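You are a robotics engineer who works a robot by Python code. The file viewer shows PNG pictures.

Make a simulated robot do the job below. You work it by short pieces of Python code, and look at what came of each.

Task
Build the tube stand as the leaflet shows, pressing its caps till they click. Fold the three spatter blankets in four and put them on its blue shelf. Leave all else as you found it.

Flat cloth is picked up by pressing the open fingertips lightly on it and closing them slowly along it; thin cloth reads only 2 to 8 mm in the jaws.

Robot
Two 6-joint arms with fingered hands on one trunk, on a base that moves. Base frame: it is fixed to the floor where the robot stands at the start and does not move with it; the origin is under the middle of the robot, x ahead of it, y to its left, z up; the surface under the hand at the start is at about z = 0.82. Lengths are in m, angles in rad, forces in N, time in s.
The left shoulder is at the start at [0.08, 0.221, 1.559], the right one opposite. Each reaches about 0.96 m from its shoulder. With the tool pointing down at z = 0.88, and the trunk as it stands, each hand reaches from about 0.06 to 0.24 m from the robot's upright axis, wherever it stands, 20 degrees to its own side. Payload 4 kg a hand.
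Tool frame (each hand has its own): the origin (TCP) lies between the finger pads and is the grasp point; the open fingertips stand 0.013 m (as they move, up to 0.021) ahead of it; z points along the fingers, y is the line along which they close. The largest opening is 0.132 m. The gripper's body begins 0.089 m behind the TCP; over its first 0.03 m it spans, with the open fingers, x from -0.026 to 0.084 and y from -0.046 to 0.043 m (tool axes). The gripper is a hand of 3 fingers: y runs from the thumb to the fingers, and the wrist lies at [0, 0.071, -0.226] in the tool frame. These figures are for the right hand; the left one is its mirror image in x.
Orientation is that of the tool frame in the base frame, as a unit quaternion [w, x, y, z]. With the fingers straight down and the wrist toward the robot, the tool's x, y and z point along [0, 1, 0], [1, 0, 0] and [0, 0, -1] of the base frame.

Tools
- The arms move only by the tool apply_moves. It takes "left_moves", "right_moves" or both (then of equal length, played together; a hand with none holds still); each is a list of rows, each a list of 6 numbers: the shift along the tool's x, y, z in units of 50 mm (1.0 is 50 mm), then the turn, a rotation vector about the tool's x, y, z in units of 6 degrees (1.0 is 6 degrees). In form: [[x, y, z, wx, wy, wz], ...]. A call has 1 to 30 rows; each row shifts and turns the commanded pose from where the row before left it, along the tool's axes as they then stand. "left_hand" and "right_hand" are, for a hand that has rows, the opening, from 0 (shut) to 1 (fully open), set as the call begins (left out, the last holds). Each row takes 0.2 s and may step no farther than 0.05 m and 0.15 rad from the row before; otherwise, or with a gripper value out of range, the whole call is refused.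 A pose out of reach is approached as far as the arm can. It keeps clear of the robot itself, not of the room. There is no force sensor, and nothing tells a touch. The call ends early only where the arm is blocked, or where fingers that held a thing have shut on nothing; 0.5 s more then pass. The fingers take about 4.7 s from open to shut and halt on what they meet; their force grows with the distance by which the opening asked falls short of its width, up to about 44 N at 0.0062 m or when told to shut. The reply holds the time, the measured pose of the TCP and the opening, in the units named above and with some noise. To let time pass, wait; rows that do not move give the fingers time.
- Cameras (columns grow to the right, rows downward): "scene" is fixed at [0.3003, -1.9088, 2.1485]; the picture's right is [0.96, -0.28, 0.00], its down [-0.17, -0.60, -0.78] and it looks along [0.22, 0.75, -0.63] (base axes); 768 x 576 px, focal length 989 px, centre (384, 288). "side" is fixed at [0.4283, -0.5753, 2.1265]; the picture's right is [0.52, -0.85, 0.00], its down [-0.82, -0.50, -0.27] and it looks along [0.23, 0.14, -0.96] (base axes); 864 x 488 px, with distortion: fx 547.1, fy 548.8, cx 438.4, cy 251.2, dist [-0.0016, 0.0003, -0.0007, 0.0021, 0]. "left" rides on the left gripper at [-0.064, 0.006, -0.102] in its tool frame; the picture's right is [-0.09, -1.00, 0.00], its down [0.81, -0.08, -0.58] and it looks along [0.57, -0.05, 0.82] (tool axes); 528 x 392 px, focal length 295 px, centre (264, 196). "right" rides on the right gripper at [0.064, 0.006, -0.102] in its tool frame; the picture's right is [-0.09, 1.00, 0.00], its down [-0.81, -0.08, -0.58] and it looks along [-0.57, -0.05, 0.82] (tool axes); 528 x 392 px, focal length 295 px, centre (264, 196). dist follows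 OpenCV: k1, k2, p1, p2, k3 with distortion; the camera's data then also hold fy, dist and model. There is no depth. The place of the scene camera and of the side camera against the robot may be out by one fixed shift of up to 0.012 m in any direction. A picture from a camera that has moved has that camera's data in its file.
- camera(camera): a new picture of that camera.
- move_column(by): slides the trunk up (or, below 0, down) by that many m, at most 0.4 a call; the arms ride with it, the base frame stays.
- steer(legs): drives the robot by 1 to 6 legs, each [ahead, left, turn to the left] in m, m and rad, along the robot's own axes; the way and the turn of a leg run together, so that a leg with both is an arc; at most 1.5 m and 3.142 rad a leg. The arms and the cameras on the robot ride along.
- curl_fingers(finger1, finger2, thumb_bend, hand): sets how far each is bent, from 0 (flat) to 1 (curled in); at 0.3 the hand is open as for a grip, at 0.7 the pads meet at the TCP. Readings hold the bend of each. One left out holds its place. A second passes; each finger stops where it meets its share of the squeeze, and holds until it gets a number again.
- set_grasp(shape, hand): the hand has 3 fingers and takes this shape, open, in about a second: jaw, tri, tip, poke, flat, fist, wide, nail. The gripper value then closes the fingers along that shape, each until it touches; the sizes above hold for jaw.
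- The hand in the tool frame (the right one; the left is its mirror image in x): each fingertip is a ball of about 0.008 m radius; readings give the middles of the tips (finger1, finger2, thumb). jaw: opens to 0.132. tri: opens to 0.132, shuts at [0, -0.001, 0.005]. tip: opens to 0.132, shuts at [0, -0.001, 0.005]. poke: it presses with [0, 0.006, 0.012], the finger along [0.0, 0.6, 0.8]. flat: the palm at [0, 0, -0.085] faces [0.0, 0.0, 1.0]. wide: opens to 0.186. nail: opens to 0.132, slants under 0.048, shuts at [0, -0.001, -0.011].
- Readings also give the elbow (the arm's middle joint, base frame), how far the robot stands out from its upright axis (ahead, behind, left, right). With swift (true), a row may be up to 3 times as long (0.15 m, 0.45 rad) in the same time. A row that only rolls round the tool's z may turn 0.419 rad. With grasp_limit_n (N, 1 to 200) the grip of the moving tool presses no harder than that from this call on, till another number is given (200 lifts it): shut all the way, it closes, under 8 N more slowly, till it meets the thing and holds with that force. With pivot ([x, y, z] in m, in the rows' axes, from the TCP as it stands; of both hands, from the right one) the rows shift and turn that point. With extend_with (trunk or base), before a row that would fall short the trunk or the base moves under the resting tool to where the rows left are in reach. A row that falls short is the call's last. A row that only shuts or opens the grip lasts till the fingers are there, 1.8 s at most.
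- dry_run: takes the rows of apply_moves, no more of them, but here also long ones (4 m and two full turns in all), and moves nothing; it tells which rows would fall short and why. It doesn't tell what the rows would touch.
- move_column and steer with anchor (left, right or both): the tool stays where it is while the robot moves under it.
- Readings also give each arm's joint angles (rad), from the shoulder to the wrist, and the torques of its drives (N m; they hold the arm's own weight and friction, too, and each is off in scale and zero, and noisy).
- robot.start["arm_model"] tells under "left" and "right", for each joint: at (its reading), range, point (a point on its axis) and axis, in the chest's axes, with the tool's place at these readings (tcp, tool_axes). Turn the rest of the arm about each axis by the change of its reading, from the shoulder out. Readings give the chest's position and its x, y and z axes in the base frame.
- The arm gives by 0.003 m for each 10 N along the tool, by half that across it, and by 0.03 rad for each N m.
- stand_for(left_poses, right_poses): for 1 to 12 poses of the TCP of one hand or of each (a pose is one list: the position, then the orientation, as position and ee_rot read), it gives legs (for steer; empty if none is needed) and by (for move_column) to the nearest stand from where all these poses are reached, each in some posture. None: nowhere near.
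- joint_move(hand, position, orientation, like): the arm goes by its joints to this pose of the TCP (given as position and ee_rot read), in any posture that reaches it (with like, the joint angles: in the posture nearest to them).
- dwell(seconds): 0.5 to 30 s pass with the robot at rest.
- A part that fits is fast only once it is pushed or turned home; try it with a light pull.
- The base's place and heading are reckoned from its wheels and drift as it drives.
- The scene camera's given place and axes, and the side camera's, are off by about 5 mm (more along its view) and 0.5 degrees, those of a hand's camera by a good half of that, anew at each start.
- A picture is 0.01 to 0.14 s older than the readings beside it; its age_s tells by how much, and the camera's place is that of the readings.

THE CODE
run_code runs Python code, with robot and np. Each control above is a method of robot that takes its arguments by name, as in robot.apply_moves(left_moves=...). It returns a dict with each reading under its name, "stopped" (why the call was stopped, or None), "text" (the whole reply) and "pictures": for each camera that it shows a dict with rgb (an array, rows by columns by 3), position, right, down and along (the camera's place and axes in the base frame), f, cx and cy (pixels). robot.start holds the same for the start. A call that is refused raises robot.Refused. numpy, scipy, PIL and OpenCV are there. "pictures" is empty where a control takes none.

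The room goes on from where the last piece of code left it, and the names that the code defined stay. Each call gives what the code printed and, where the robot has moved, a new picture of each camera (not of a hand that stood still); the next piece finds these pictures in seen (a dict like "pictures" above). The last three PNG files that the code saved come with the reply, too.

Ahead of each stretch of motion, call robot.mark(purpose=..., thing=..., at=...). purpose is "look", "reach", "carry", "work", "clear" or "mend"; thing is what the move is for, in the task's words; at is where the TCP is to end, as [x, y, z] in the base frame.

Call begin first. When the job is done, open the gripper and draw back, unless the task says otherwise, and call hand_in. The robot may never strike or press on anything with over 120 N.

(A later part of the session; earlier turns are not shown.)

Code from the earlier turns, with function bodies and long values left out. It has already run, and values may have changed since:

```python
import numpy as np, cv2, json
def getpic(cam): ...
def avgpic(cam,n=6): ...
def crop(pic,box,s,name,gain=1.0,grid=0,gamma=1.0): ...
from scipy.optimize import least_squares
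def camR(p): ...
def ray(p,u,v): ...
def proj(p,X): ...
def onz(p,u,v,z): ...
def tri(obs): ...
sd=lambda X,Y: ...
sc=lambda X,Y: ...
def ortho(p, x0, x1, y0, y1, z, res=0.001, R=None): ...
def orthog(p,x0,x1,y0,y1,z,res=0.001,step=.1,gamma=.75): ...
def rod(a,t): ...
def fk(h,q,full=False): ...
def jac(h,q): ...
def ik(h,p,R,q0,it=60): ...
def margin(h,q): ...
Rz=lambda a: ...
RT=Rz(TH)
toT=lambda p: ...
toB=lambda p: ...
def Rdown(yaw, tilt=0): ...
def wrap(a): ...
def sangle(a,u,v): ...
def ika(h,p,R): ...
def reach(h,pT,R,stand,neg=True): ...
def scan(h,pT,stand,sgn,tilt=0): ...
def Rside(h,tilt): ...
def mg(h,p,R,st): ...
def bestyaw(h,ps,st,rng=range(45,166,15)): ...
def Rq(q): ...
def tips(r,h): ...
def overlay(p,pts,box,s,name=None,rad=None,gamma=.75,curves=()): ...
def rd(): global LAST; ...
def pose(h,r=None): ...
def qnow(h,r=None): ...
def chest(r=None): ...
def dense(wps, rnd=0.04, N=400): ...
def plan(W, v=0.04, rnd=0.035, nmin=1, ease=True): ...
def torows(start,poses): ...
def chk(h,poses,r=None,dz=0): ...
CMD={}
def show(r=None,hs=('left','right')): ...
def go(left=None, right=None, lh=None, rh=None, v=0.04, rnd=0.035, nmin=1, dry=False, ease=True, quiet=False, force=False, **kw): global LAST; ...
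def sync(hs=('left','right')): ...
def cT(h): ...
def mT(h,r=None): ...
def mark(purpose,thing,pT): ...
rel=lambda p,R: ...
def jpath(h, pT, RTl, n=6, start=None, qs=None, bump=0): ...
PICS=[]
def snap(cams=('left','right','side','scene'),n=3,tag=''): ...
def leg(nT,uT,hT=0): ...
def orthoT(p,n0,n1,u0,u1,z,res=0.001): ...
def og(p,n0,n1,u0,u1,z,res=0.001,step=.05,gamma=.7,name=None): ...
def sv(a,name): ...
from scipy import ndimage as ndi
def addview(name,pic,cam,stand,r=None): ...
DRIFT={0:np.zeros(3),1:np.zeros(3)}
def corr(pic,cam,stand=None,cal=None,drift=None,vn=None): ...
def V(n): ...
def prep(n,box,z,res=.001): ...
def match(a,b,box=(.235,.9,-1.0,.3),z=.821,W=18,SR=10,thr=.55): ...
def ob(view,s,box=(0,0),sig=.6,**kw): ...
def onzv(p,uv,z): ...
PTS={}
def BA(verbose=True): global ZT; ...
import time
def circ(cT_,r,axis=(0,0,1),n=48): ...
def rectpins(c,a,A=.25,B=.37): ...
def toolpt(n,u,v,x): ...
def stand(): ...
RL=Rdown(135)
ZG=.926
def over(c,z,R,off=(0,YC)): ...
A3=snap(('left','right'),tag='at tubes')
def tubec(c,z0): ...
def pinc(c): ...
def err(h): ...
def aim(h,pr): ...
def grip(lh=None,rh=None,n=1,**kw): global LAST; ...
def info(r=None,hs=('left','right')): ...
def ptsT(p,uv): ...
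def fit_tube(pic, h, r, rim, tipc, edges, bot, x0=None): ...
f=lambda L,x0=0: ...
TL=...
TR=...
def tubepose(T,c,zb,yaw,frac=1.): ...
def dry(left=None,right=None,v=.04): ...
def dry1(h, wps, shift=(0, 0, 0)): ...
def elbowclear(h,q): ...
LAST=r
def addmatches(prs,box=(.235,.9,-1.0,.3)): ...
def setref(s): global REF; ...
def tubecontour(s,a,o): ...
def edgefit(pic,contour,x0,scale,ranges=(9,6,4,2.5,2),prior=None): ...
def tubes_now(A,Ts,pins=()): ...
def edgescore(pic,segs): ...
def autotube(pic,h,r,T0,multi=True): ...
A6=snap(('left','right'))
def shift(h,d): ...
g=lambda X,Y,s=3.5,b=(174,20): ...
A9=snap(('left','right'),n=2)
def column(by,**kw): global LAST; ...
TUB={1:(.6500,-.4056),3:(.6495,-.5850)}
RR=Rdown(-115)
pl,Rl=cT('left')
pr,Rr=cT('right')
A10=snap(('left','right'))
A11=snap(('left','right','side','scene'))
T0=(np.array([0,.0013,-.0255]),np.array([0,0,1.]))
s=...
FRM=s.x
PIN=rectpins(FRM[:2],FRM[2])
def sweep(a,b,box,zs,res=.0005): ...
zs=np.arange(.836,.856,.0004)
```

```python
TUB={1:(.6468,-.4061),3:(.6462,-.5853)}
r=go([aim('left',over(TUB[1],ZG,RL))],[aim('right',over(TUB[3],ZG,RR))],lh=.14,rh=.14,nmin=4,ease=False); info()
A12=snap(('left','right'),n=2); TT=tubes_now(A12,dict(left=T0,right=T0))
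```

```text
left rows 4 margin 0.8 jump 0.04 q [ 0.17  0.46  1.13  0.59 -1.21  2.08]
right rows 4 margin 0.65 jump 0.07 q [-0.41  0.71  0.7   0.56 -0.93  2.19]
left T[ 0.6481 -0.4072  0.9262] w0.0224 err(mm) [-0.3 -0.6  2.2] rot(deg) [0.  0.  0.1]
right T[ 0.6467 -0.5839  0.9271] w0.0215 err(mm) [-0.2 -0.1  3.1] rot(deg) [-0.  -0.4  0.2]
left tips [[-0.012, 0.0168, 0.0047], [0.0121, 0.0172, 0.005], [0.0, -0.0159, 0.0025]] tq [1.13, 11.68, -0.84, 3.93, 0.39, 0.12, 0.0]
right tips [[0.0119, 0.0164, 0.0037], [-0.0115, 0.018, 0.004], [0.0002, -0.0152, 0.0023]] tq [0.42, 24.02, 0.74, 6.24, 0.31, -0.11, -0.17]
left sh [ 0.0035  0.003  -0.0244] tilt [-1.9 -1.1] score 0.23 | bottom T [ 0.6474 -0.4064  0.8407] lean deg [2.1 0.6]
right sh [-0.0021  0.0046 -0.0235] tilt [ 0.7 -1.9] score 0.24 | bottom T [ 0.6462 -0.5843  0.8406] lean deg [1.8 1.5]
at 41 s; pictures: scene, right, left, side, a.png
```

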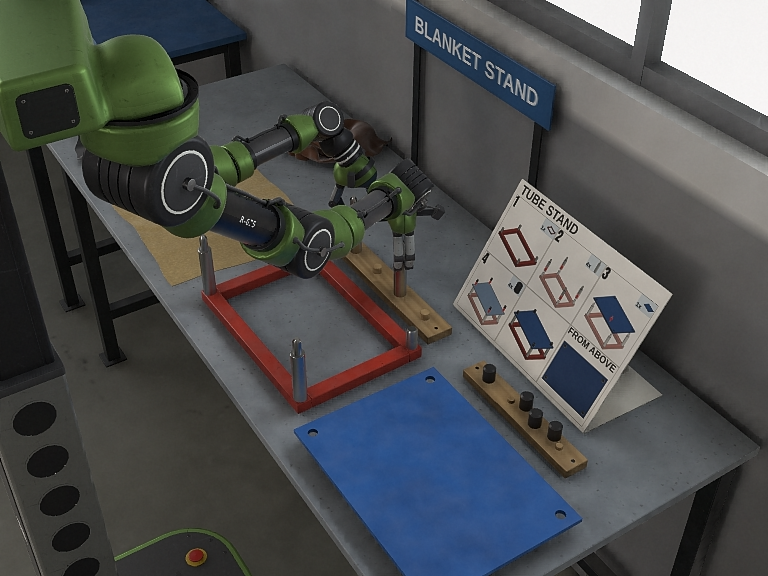

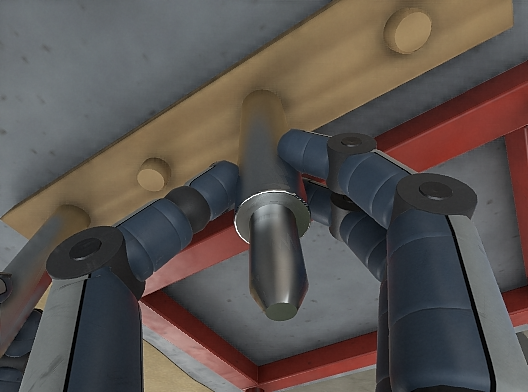

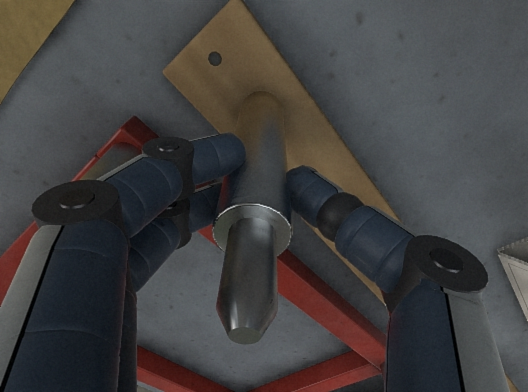

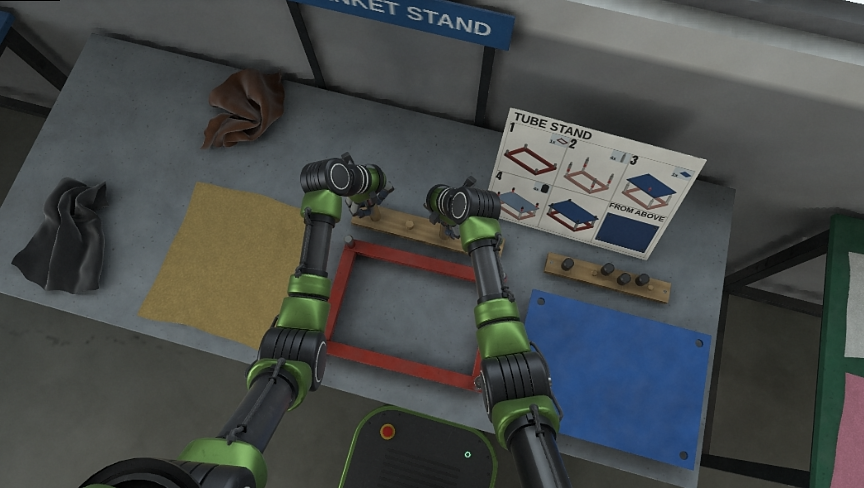

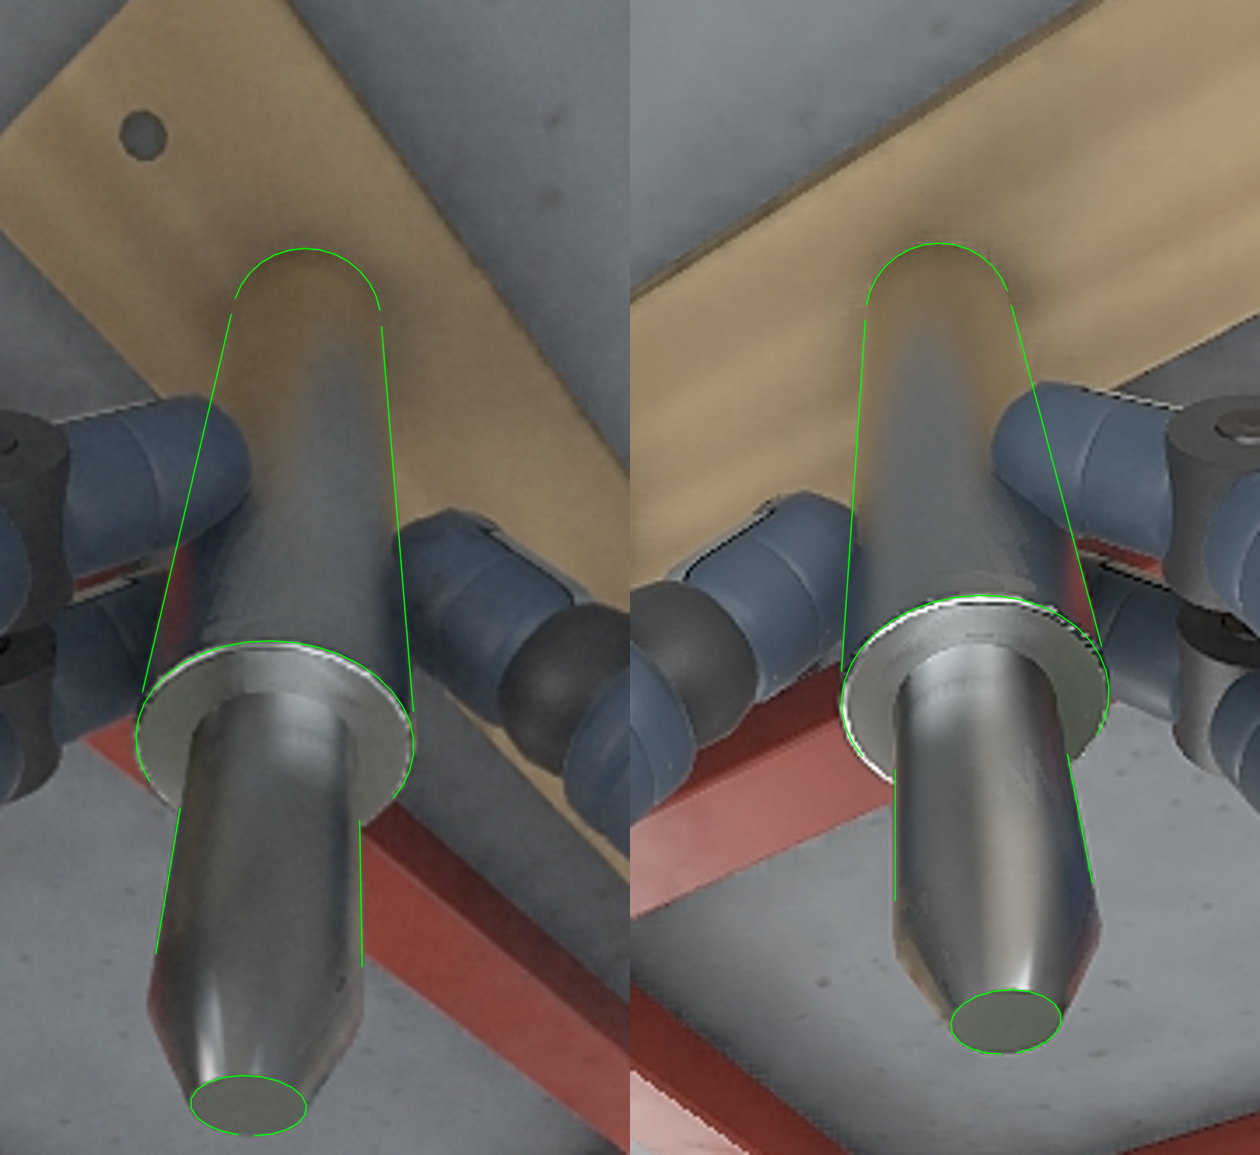

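```python
YL,YR=135,-115
pl,Rl=cT('left'); pr,Rr=cT('right')
mark('carry','tubes',(*PIN['FL'],.99))
r=go([(pl+[0,0,.072],Rl),tubepose(TT['left'],PIN['FL'],.914,YL),tubepose(TT['left'],PIN['FL'],.901,YL)],[(pr+[0,0,.072],Rr),tubepose(TT['right'],PIN['FR'],.914,YR),tubepose(TT['right'],PIN['FR'],.901,YR)],v=.025,rnd=.02)
A13=snap(('left','right')); TT=tubes_now(A13,TT,PIN.values()); print(PIN['FL'],PIN['FR']); info()
```

```text
left rows 12 margin 0.46 jump 0.07 q [ 0.27  0.28  1.58  0.59 -1.52  2.17]
right rows 12 margin 0.54 jump 0.1 q [-0.19  0.33  1.52  0.53 -1.45  2.24]
left T[ 0.5646 -0.3712  0.9872] w0.0217 err(mm) [-0.5 -0.6  0.8] rot(deg) [0.3 0.1 0.1]
right T[ 0.5737 -0.738   0.9888] w0.0204 err(mm) [ 0.2 -0.   1.4] rot(deg) [-0.  -0.2  0.2]
left sh [ 0.0033  0.0027 -0.0242] tilt [-1.1 -1. ] score 0.26 | bottom T [ 0.5601 -0.3719  0.9015] lean deg [-0.6 -0.2]
right sh [-0.0016  0.0033 -0.0224] tilt [-0.4 -0.8] score 0.27 | bottom T [ 0.5691 -0.7409  0.9014] lean deg [-1.2 -0.6]
[ 0.5614 -0.3707] [ 0.5703 -0.7406]
left tips [[-0.0117, 0.0141, 0.0041], [0.0114, 0.0181, 0.0042], [0.0, -0.0159, 0.0025]] tq [1.15, 11.38, -1.3, 4.82, 0.52, 0.42, -0.05]
right tips [[0.0119, 0.0164, 0.0037], [-0.0115, 0.018, 0.004], [0.0009, -0.0155, 0.0034]] tq [0.14, 20.1, 0.76, 8.34, 0.55, 0.08, -0.16]
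at 45 s; pictures: scene, right, left, side, a.png
```

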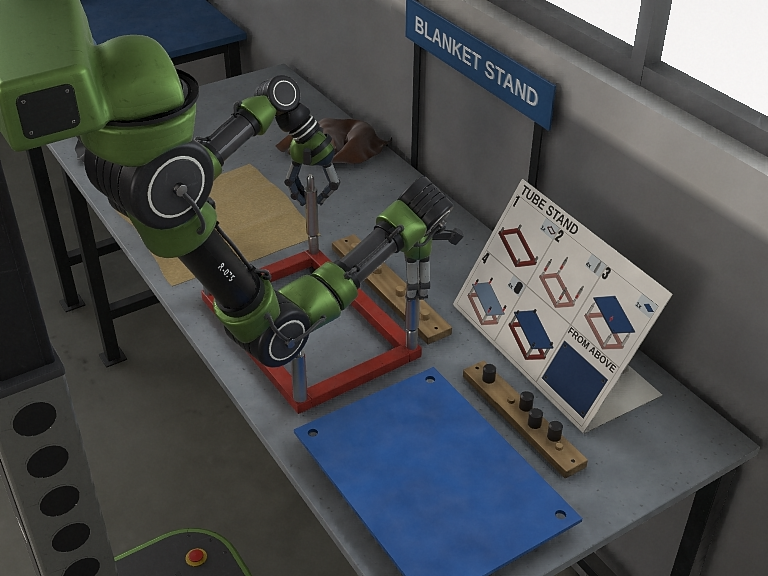

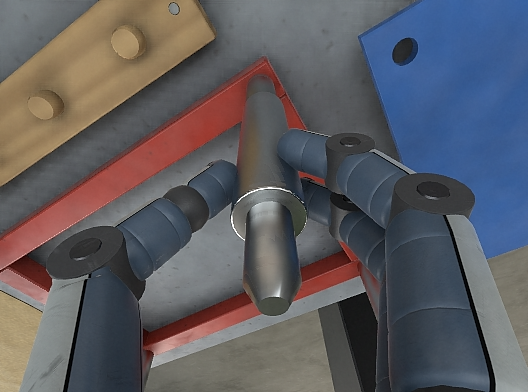

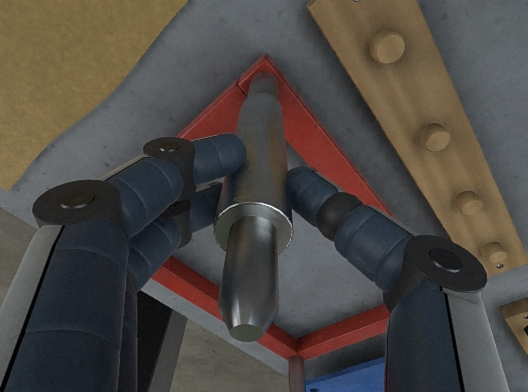

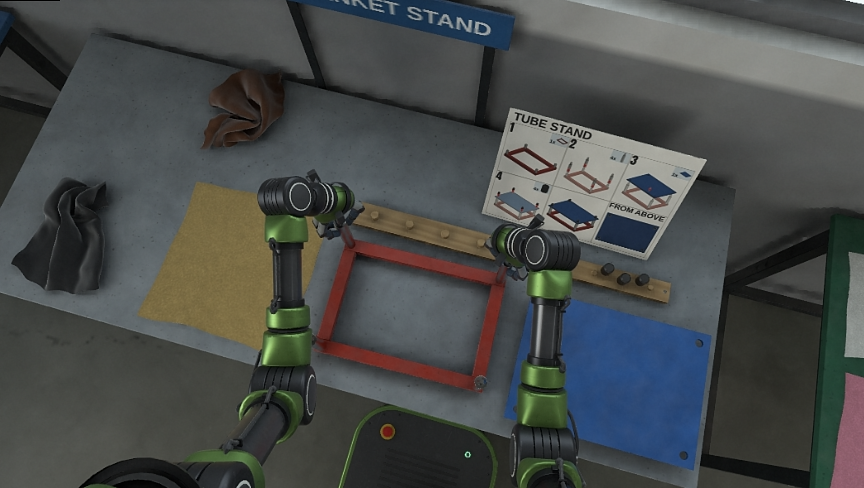

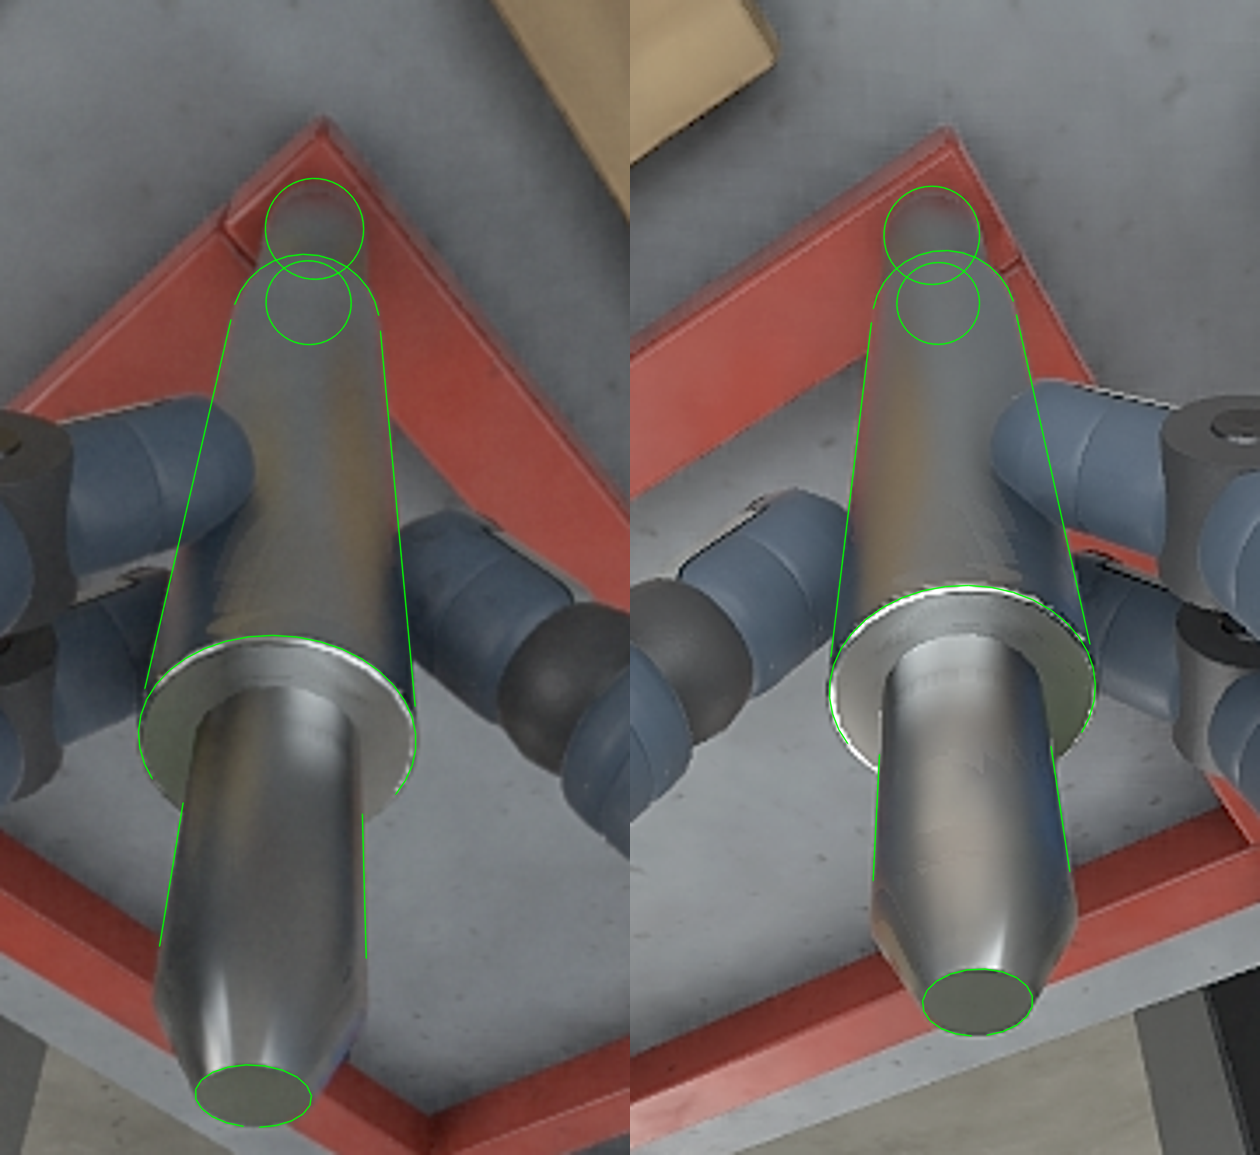

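```python
mark('work','tubes',(*PIN['FL'],.934))
r=go([aim('left',tubepose(TT['left'],PIN['FL'],z,YL)) for z in(.896,.8445)],[aim('right',tubepose(TT['right'],PIN['FR'],z,YR)) for z in(.896,.8445)],v=.008)
A14=snap(('left','right')); TT=tubes_now(A14,TT,PIN.values()); info()
```

```text
left rows 9 margin 0.49 jump 0.03 q [ 0.27  0.26  1.45  0.6  -1.39  2.07]
right rows 9 margin 0.57 jump 0.02 q [-0.19  0.3   1.4   0.56 -1.29  2.15]
left T[ 0.5648 -0.3701  0.9334] w0.0218 err(mm) [-0.7 -0.2  4. ] rot(deg) [-0.2 -0.3  0.1]
right T[ 0.5732 -0.7386  0.9347] w0.0205 err(mm) [0.2 0.1 4.1] rot(deg) [-0.   0.1  0.2]
left sh [ 0.0034  0.0025 -0.0247] tilt [-1.9 -0.6] score 0.27 | bottom T [ 0.5623 -0.3695  0.8482] lean deg [0.6 0.6]
right sh [-0.0018  0.0033 -0.0231] tilt [ 0.1 -0.9] score 0.26 | bottom T [ 0.571  -0.7408  0.8478] lean deg [ 0.4 -0.2]
left tips [[-0.0117, 0.0141, 0.0041], [0.0114, 0.0181, 0.0042], [0.0, -0.0159, 0.0025]] tq [0.88, 8.79, -1.0, 3.38, 0.07, 0.24, -0.12]
right tips [[0.0119, 0.0164, 0.0037], [-0.0115, 0.018, 0.004], [0.0009, -0.0155, 0.0034]] tq [0.76, 16.4, 0.74, 5.93, 0.01, 0.19, -0.34]
at 47 s; pictures: scene, right, left, side, a.png
```

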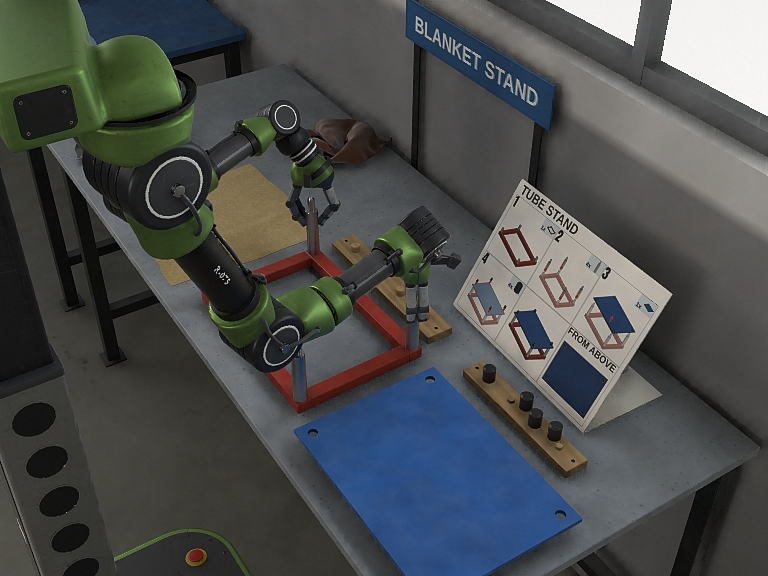

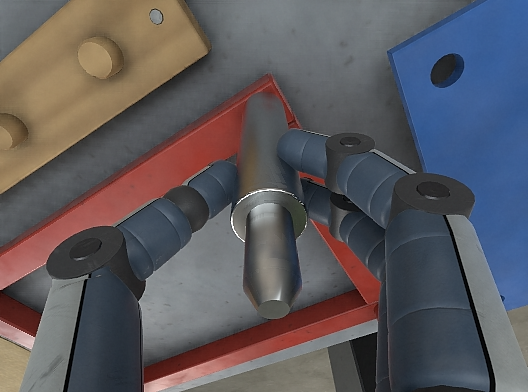

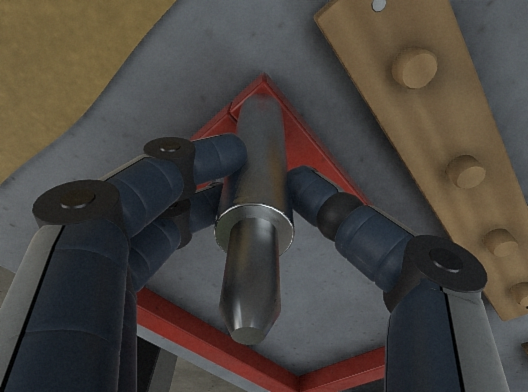

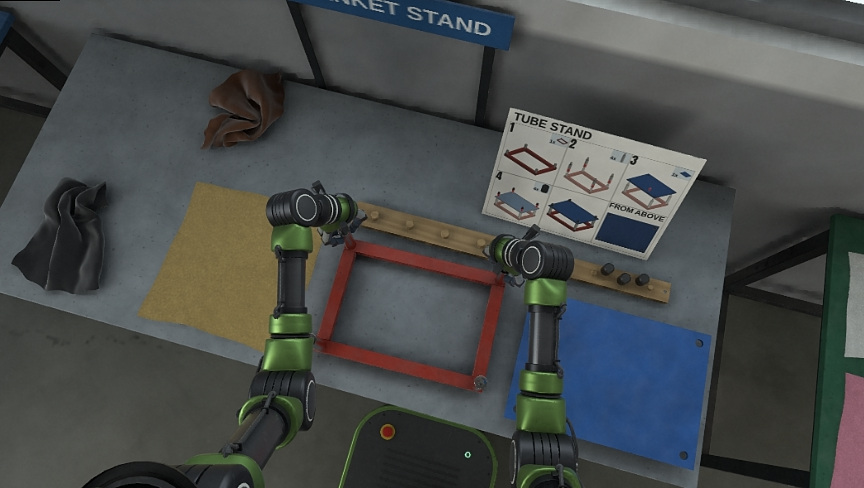

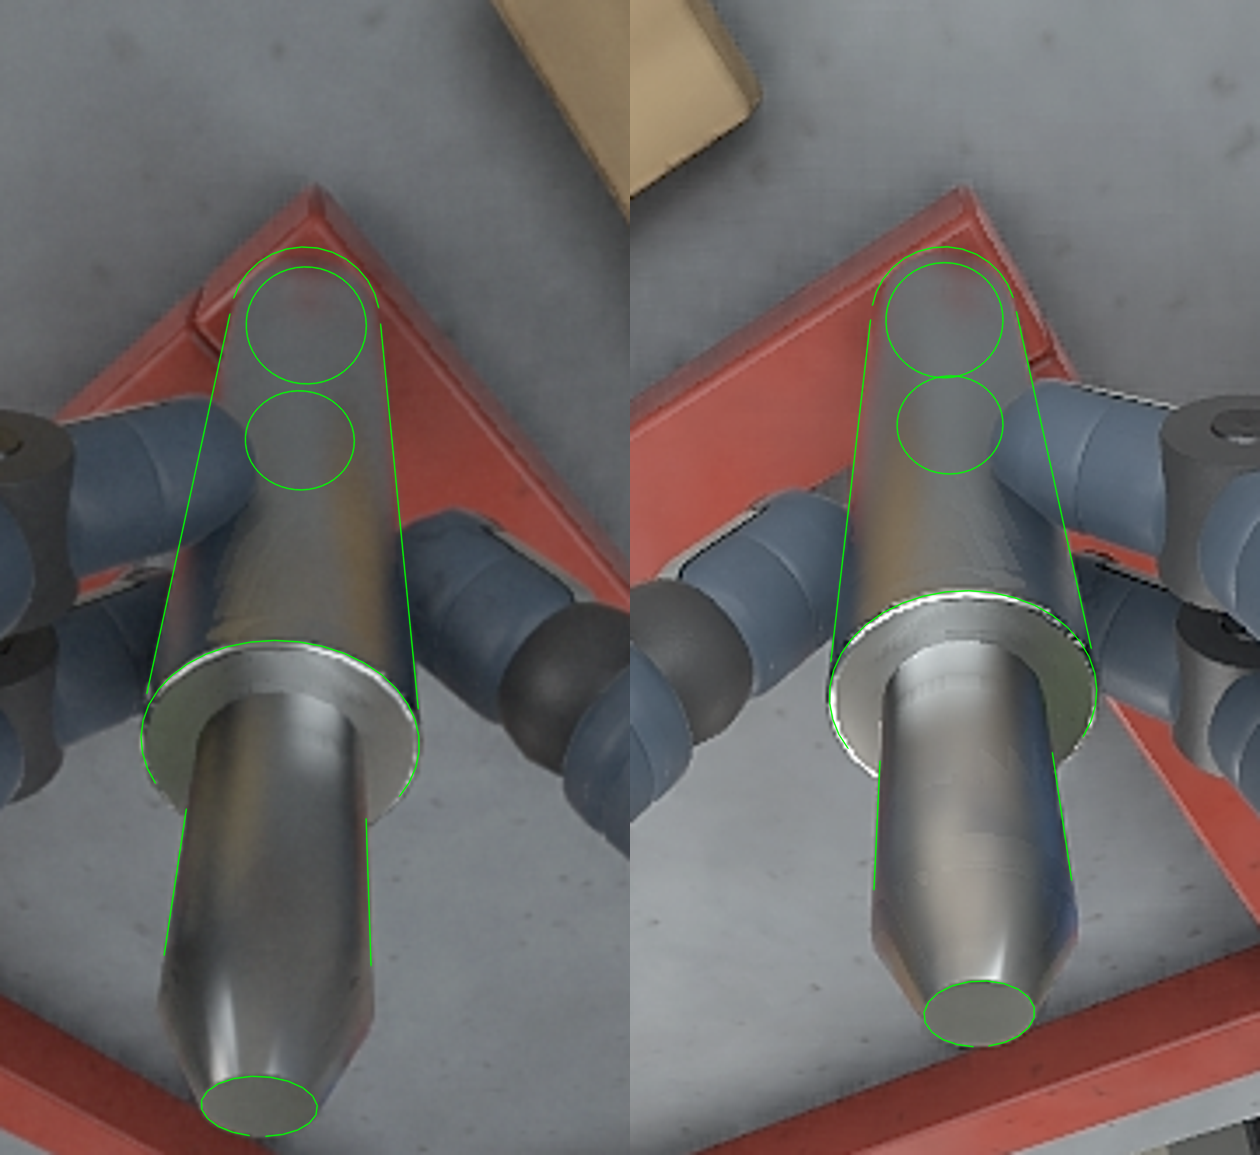

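```python
def tp(A,h,u,v,x):
    p,R=pose(h,A['r']); o,d=ray(corr(A[h],h),u,v); o=R.T@(o-p); d=R.T@d; return o+d*(x-o[0])/d[0]
print('w22 thumb disc',tp(A14,'right',85,246,.0125),'ball',tp(A14,'right',187,205,0),'finger discs',tp(A14,'right',432,188,.0235),tp(A14,'right',350,141,.0235))
print('w59 thumb disc',tp(A11,'right',37,265,.0125),'ball',tp(A11,'right',136,212,0))
print('w132 thumb ball',toolpt('R0',78,212,0))
def box3(n0,n1,u0,u1,z): return toB([[n0,u0,z],[n1,u0,z],[n1,u1,z],[n0,u1,z],[n0,u0,z]])
print({k:toT(PTS[k]) for k in('hFL','hNL','hFR','sFL','sNL','sFR')})
ims=[overlay(corr(A9['right'],'right'),[],(370,60,490,170),6,curves=[circ((*toT(PTS['hNL'])[:2],z),.01) for z in(.860,.852)]),
     overlay(corr(A14['right'],'right'),[],(370,10,490,120),6,curves=[circ((*toT(PTS['hFL'])[:2],z),.01) for z in(.860,.852)])]
sv(np.hstack(ims),'a.png')
for u0 in (-.67,-.75,-.85):
  for cz in (1.56,1.5,1.44):
    st=(-.02,u0,0,cz); o=[]
    for h,p in (('left',(.44,-.85,.857)),('right',(.39,-1.21,.857)),('left',(.465,-.38,1.01)),('right',(.415,-.74,1.01))):
        q=reach(h,p,Rside(h,45),st); o.append('none' if q is None else '%s m%.2f e%.2f'%(np.round(q,1),margin(h,q),elbowclear(h,q)))
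    print(u0,cz,*o)
```

```text
w22 thumb disc [ 0.0125 -0.0456 -0.045 ] ball [ 0.     -0.0277 -0.0125] finger discs [ 0.0235  0.0425 -0.0461] [ 0.0235  0.0305 -0.0183]
w59 thumb disc [ 0.0125 -0.0552 -0.051 ] ball [ 0.     -0.0468 -0.0146]
w132 thumb ball [ 0.     -0.0724 -0.012 ]
{'hFL': array([ 0.542 , -0.8449,  0.8601]), 'hNL': array([ 0.2918, -0.8442,  0.8596]), 'hFR': array([ 0.5412, -1.2156,  0.8596]), 'sFL': array([ 0.5673, -0.8207,  0.8587]), 'sNL': array([ 0.2677, -0.8204,  0.8605]), 'sFR': array([ 0.5657, -1.2401,  0.8605])}
-0.67 1.56 [-0.7  0.4  0.8  0.1 -1.1 -0.9] m0.79 e0.28 none [ 0.4  0.2  1.6  0.1 -1.8 -2. ] m0.23 e0.29 [-0.1 -0.1  1.8  0.1 -1.8 -1.4] m0.23 e0.20
-0.67 1.5 [-0.7  0.3  1.1  0.1 -1.4 -0.9] m0.63 e0.26 [ 0.9  0.5  0.8  0.1 -1.4 -2.5] m0.50 e0.41 [ 0.4  0.2  1.7  0.1 -2.  -2. ] m0.06 e0.30 [-0.1 -0.   2.   0.1 -1.9 -1.4] m0.06 e0.21
-0.67 1.44 [-0.7  0.3  1.4  0.1 -1.6 -0.9] m0.44 e0.26 [ 0.9  0.5  1.1  0.1 -1.6 -2.5] m0.42 e0.39 [ 0.4  0.2  1.8  0.1 -2.1 -1.9] m-0.11 e0.31 [-0.1  0.   2.1  0.1 -2.1 -1.4] m-0.12 e0.23
-0.75 1.56 [-0.5  0.2  1.1  0.1 -1.2 -1.1] m0.77 e0.26 [ 0.8  0.4  0.8  0.1 -1.3 -2.4] m0.60 e0.37 [ 0.6  0.3  1.4  0.1 -1.8 -2.1] m0.25 e0.33 [-0.3 -0.   1.8  0.1 -1.8 -1.2] m0.25 e0.21
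-0.75 1.5 [-0.5  0.2  1.3  0.1 -1.4 -1.1] m0.57 e0.24 [ 0.8  0.3  1.1  0.1 -1.5 -2.4] m0.52 e0.34 [ 0.6  0.3  1.6  0.1 -1.9 -2.1] m0.08 e0.33 [-0.3  0.   1.9  0.1 -1.9 -1.2] m0.08 e0.22
-0.75 1.44 [-0.5  0.1  1.5  0.1 -1.6 -1.1] m0.39 e0.24 [ 0.8  0.3  1.3  0.1 -1.7 -2.4] m0.33 e0.33 [ 0.6  0.3  1.7  0.1 -2.1 -2.1] m-0.08 e0.35 [-0.3  0.1  2.1  0.1 -2.1 -1.2] m-0.10 e0.23
-0.85 1.56 [-0.3  0.1  1.2  0.1 -1.3 -1.3] m0.72 e0.24 [ 0.6  0.1  1.1  0.1 -1.4 -2.2] m0.66 e0.29 [ 0.7  0.4  1.2  0.1 -1.7 -2.3] m0.33 e0.39 [-0.6  0.1  1.7  0.1 -1.7 -1. ] m0.29 e0.23
-0.85 1.5 [-0.3  0.   1.4  0.1 -1.5 -1.3] m0.53 e0.23 [ 0.6  0.1  1.4  0.1 -1.5 -2.2] m0.46 e0.27 [ 0.7  0.5  1.3  0.1 -1.9 -2.3] m0.15 e0.39 [-0.6  0.1  1.8  0.1 -1.9 -1. ] m0.12 e0.23
-0.85 1.44 [-0.3  0.   1.6  0.1 -1.7 -1.3] m0.35 e0.22 [ 0.6  0.1  1.6  0.1 -1.7 -2.2] m0.28 e0.26 [ 0.7  0.5  1.5  0.1 -2.  -2.3] m-0.00 e0.40 [-0.6  0.2  1.9  0.1 -2.1 -1. ] m-0.05 e0.24
at 47 s; pictures: a.png
```

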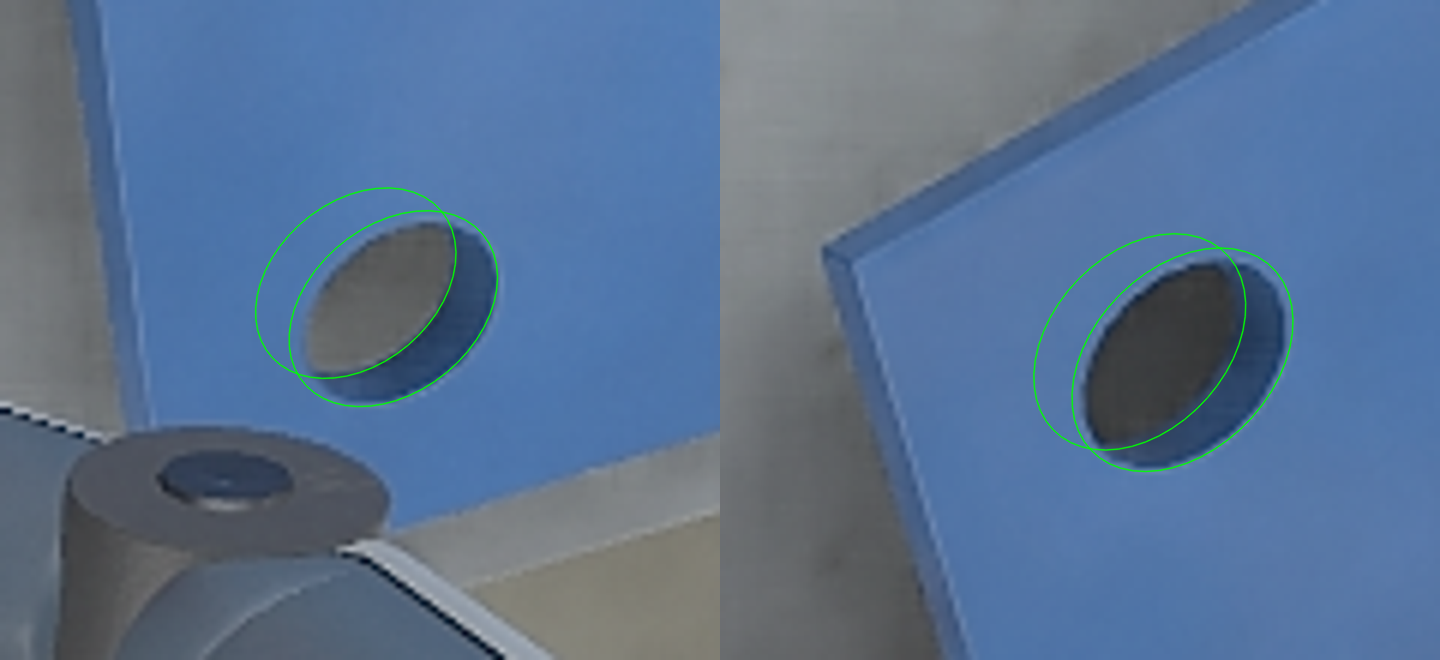

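```python
def handpts(h,w):
    t=np.clip((w-.022)/.037,-.6,3); g=1 if h=='right' else -1; y=w/2+.008; P=[]
    td=np.array([-.0456,-.045])+min(t,1.1)*np.array([-.0096,-.006]); tb=np.array([-(y+max(0,.0122-.0035*t)),-.0125-.002*min(t,1)])
    fd=np.array([.0425,-.0461])+min(t,1.1)*np.array([.0092,-.006]); fb=np.array([y+max(-.012,.013-.004*t-.001*t*t),-.0183-.0035*min(t,2)])
    def seg(a,b,r0,r1,x,n=3):
        for s in np.linspace(0,1,n): P.append((x,*(np.array(a)*(1-s)+np.array(b)*s),r0*(1-s)+r1*s))
    seg((-y,.004),tb,.008,.0095,0); seg(tb,td,.0095,.013,0); seg(td,(-.03,-.09),.013,.013,0)
    for x in(-.012,.012): seg((y,.005),fb,.008,.0105,x); seg(fb,fd,.0105,.0125,x); seg(fd,(.03,-.09),.0125,.0125,x)
    P+=[(0,0,-.125,.045),(g*.068,.006,-.107,.02),(0,.03,-.175,.042),(0,.071,-.226,.058)]
    return np.array(P)
OBST={}
def dbox(P,lo,hi): return np.linalg.norm(np.maximum(np.maximum(np.array(lo)-P,P-np.array(hi)),0),axis=1)
def dcyl(P,c,r,z0,z1): return np.hypot(np.maximum(np.hypot(P[:,0]-c[0],P[:,1]-c[1])-r,0),np.maximum(np.maximum(z0-P[:,2],P[:,2]-z1),0))
def inframe(P): return np.c_[(P[:,:2]-FRM[:2])@Rz(FRM[2])[:2,:2],P[:,2]]
OBST['table']=lambda P:dbox(P,(.228,-1.268,.78),(.96,.555,.8215))
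OBST['wall']=lambda P:np.maximum(.965-P[:,0],0)
OBST['tubes']=lambda P:np.min([np.minimum(dcyl(P,c,.0135,.85,.959),dcyl(P,c,.008,.85,.9935)) for c in PIN.values()],0)
OBST['frame']=lambda P:np.min([dbox(inframe(P),lo+(.82,),hi+(.85,)) for lo,hi in[((-.14,-.2),(.14,-.17)),((-.14,.17),(.14,.2)),((-.14,-.2),(-.11,.2)),((.11,-.2),(.14,.2))]],0)
OBST['shelf']=lambda P:dbox(P,(.267,-1.240,.852),(.567,-.820,.860))
def dleaf(P):
    a=np.array([.724,.825]); d=np.array([.15,.26]); L=np.linalg.norm(d); d/=L; q=P[:,[0,2]]-a; s=np.clip(q@d,0,L)
    return np.hypot(np.linalg.norm(q-s[:,None]*d,axis=1),np.maximum(np.maximum(-1.08-P[:,1],P[:,1]+.655),0))
OBST['leaflet']=dleaf
def clear(left=None,right=None,lw=.059,rw=.059,skip=(),v=.01,rnd=.035,dz=0):
    W={h:[CMD[h]]+[(toB(p),RT@R) for p,R in w] for h,w in(('left',left),('right',right)) if w is not None}
    PL=plan(W,v,rnd); c,Rc=chest(); allp={}
    for h in W:
        H=handpts(h,lw if h=='left' else rw); m,j,qs=chk(h,PL[h],dz=dz); best={}; allp[h]=[]; ec=9
        for i,(p,R) in enumerate(PL[h]):
            P=toT(p+H[:,:3]@R.T); rad=H[:,3]
            if i<len(qs):
                pts=toT(c+[0,0,dz]+fk(h,qs[i],True)[2]@Rc.T); P=np.vstack([P]+[pts[2]+(pts[4]-pts[2])*s for s in(0,.25,.5,.75)]); rad=np.r_[rad,.08,.06,.05,.05]; ec=min(ec,elbowclear(h,qs[i]))
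            allp[h].append((P,rad))
            for k,f in OBST.items():
                if k in skip: continue
                d=f(P)-rad; a=d.argmin()
                if k not in best or d[a]<best[k][0]: best[k]=(round(1000*d[a],1),round(i/len(PL[h]),2),int(a))
        print(h,'margin',m,'jump',j,'elbow %.3f'%ec,{k:tuple(map(float,b)) for k,b in best.items() if b[0]<40})
    if len(W)==2: print('hand-hand',round(1000*min((np.linalg.norm(a[0][:,None]-b[0][None],axis=2)-a[1][:,None]-b[1][None]).min() for a,b in zip(allp['left'],allp['right']))))
SH=dict(left=(.435,-.8205,-1),right=(.398,-1.2402,1))
def edgepose(h,hh,zz,th,w=.04):
    n,u,g=SH[h]; R=Rside(h,th); return (np.array([n,u+g*hh,zz])-R@[0,-(w/2+.0085),.004],R)
pl,Rl=cT('left'); pr,Rr=cT('right')
upL=(pl+[0,0,.115],Rl); upR=(pr+[0,0,.115],Rr)
preL=edgepose('left',-.018,1.0,52); preR=edgepose('right',-.03,.95,50)
Lw=[upL]+jpath('left',*preL,n=8,start=upL,bump=.02)+[edgepose('left',-.015,.875,54)]
Rw=[upR]+jpath('right',*preR,n=8,start=upR,bump=.03)+[edgepose('right',-.018,.875,50)]
for (p,_),(q,_) in zip(Lw,Rw): print(p,q)
clear(Lw,Rw,.04,.04)
mark('clear','tubes',upL[0])
r=go([shift('left',[0,0,.003])],[shift('right',[0,0,.003])],lh=.34,rh=.34,nmin=2,ease=False)
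A15=snap(('left','right'),n=2); TT=tubes_now(A15,TT,PIN.values()); info()
```

```text
[ 0.5655 -0.3699  1.0444] [ 0.573  -0.7387  1.0456]
[ 0.5896 -0.3947  1.0477] [ 0.6397 -0.8449  1.0526]
[ 0.6155 -0.4365  1.0558] [ 0.6872 -0.9377  1.0677]
[ 0.6339 -0.4967  1.0641] [ 0.7105 -1.0123  1.0792]
[ 0.6361 -0.5713  1.0686] [ 0.7061 -1.07    1.0778]
[ 0.616  -0.6516  1.0666] [ 0.6711 -1.1165  1.0606]
[ 0.5724 -0.7266  1.0569] [ 0.6051 -1.1588  1.0318]
[ 0.5094 -0.786   1.0408] [ 0.5113 -1.2026  0.9996]
[ 0.435  -0.8225  1.0207] [ 0.398  -1.2509  0.9714]
[ 0.435  -0.8262  0.895 ] [ 0.398  -1.2389  0.8964]
left margin 0.04 jump 0.03 elbow 0.255 {'tubes': (23.3, 0.99, 28.0), 'frame': (34.1, 0.99, 2.0), 'shelf': (12.8, 0.99, 0.0)}
right margin 0.29 jump 0.04 elbow 0.307 {'shelf': (15.5, 0.99, 0.0)}
hand-hand 260
left rows 2 margin 0.62 jump 0.03 q [ 0.27  0.27  1.44  0.6  -1.39  2.08]
right rows 2 margin 0.71 jump 0.03 q [-0.19  0.3   1.4   0.56 -1.3   2.15]
left T[ 0.5644 -0.3698  0.9334] w0.0412 err(mm) [-1.1  0.1  1. ] rot(deg) [-0.2 -0.1  0.1]
right T[ 0.5729 -0.7384  0.935 ] w0.0428 err(mm) [-0.1  0.3  1.4] rot(deg) [-0.1  0.2  0.2]
left sh [ 0.0043  0.002  -0.025 ] tilt [-2.2 -0.8] score 0.29 | bottom T [ 0.5619 -0.3699  0.8485] lean deg [0.7 0.7]
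right sh [-0.0019  0.0036 -0.0232] tilt [ 0.1 -1. ] score 0.29 | bottom T [ 0.5702 -0.7407  0.8483] lean deg [ 0.3 -0.2]
left tips [[-0.0127, 0.0266, 0.0047], [0.0113, 0.0294, 0.005], [0.0004, -0.0286, 0.003]] tq [1.48, 10.14, -0.79, 5.18, 0.45, 0.25, -0.05]
right tips [[0.0117, 0.0275, 0.0049], [-0.0119, 0.0311, 0.0044], [-0.0003, -0.0289, 0.0042]] tq [0.08, 17.79, 0.51, 7.64, 0.46, 0.01, -0.17]
at 48 s; pictures: scene, right, left, side, a.png
```

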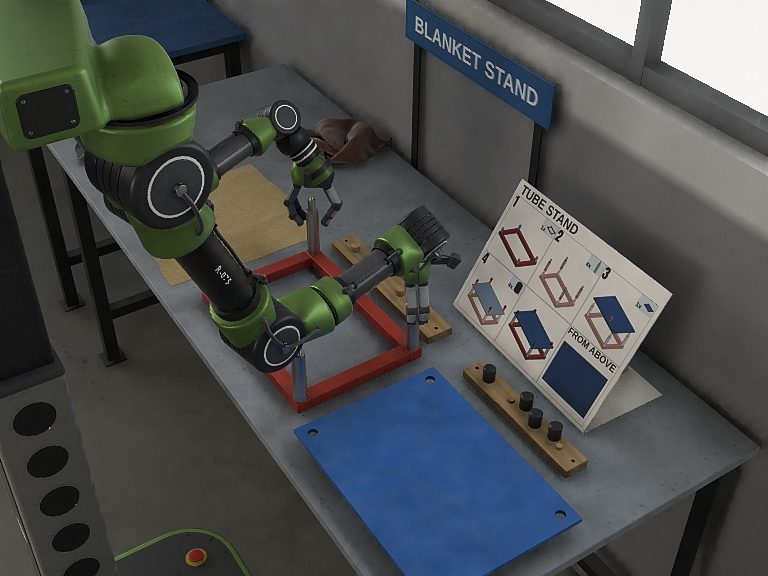

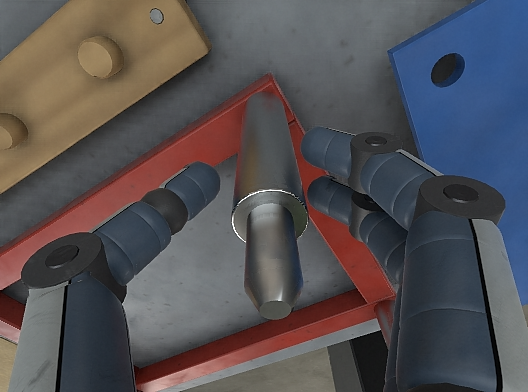

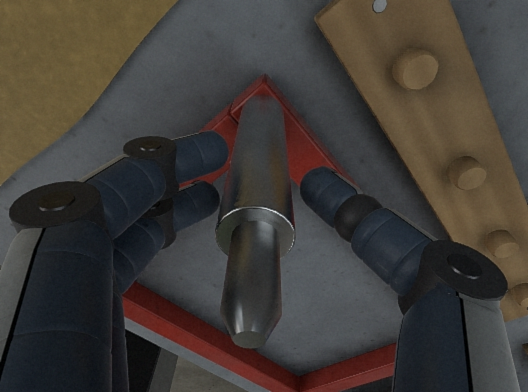

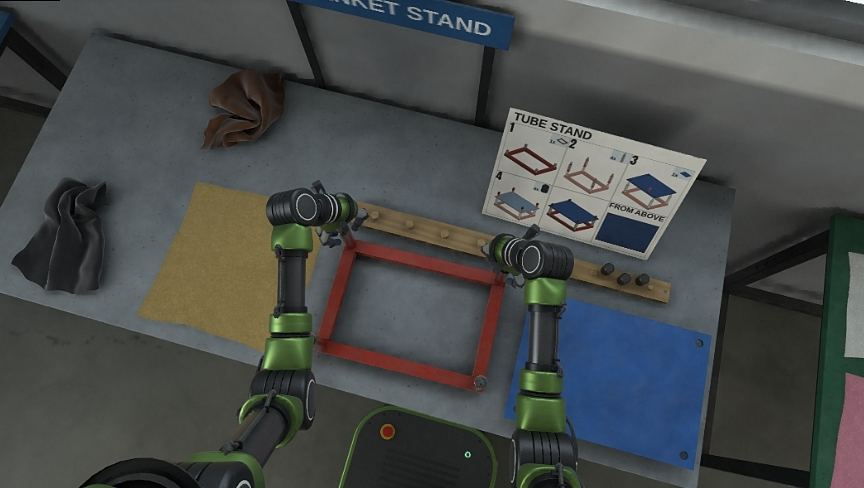

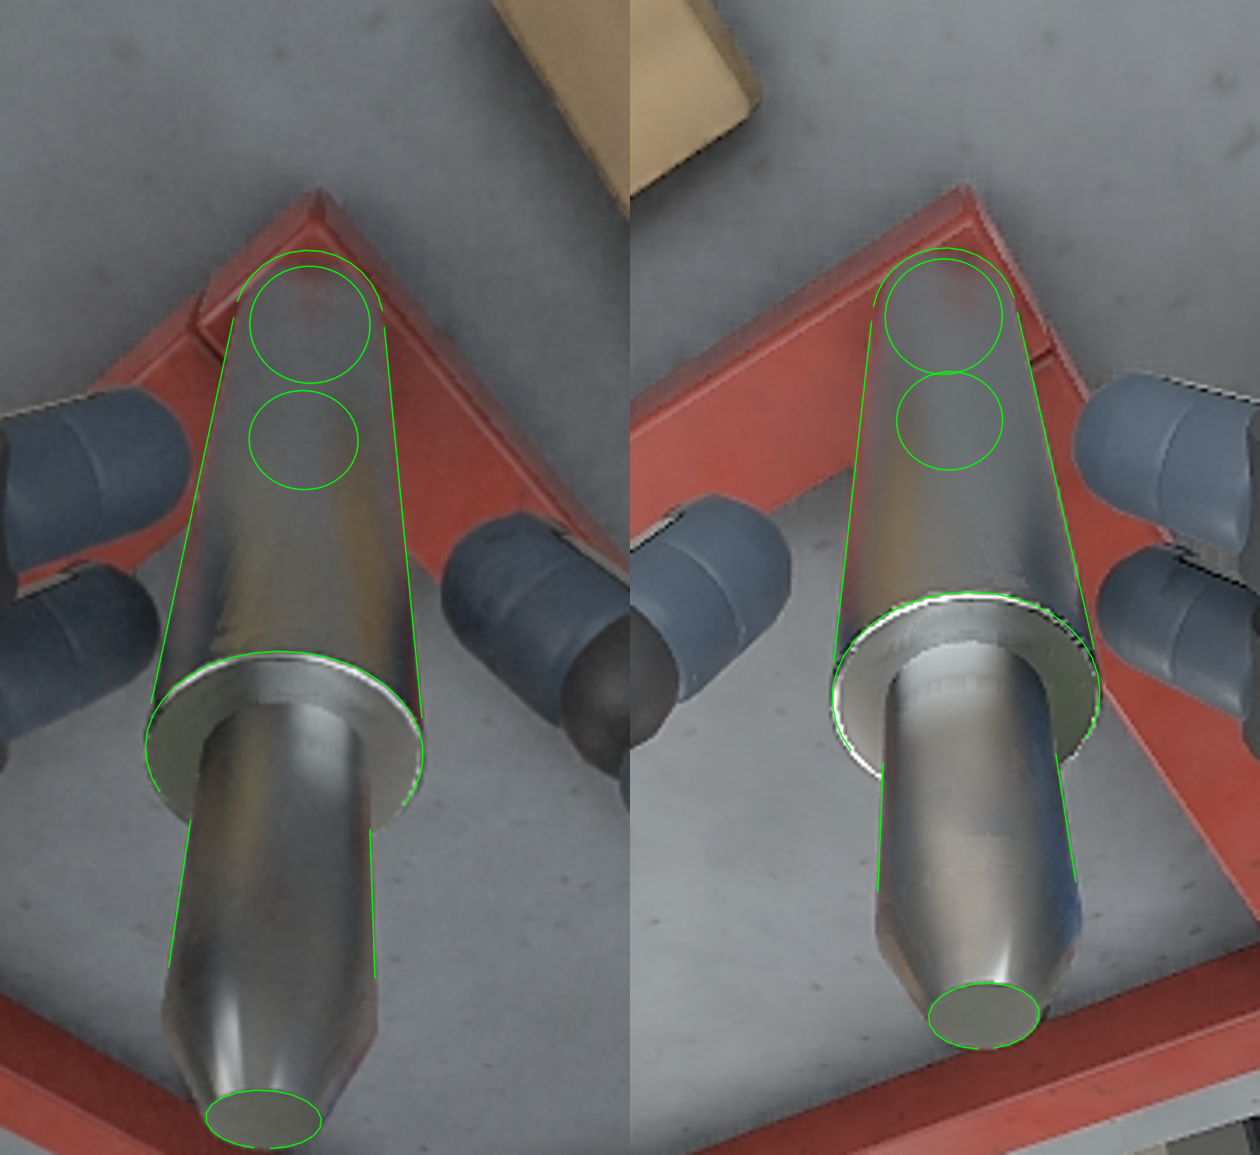

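```python
time.sleep(1.0)
A15b=snap(('left','right'),n=3)
for h in('left','right'): autotube(A15b[h],h,A15b['r'],TT[h],multi=False)
print(A15b['left']['position'],A15['left']['position'])
crop(A15b['left'],(150,40,380,360),3,'a.png',gamma=.7)
```

```text
left sh [ 0.0043  0.002  -0.025 ] tilt [-2.2 -0.8] score 0.29 | bottom T [ 0.5619 -0.3699  0.8485] lean deg [0.6 0.7]
right sh [-0.0019  0.0036 -0.0232] tilt [ 0.1 -1. ] score 0.29 | bottom T [ 0.5702 -0.7407  0.8483] lean deg [ 0.2 -0.2]
[ 0.6735 -0.1364  1.0338] [ 0.6735 -0.1364  1.0338]
at 48 s; pictures: a.png
```

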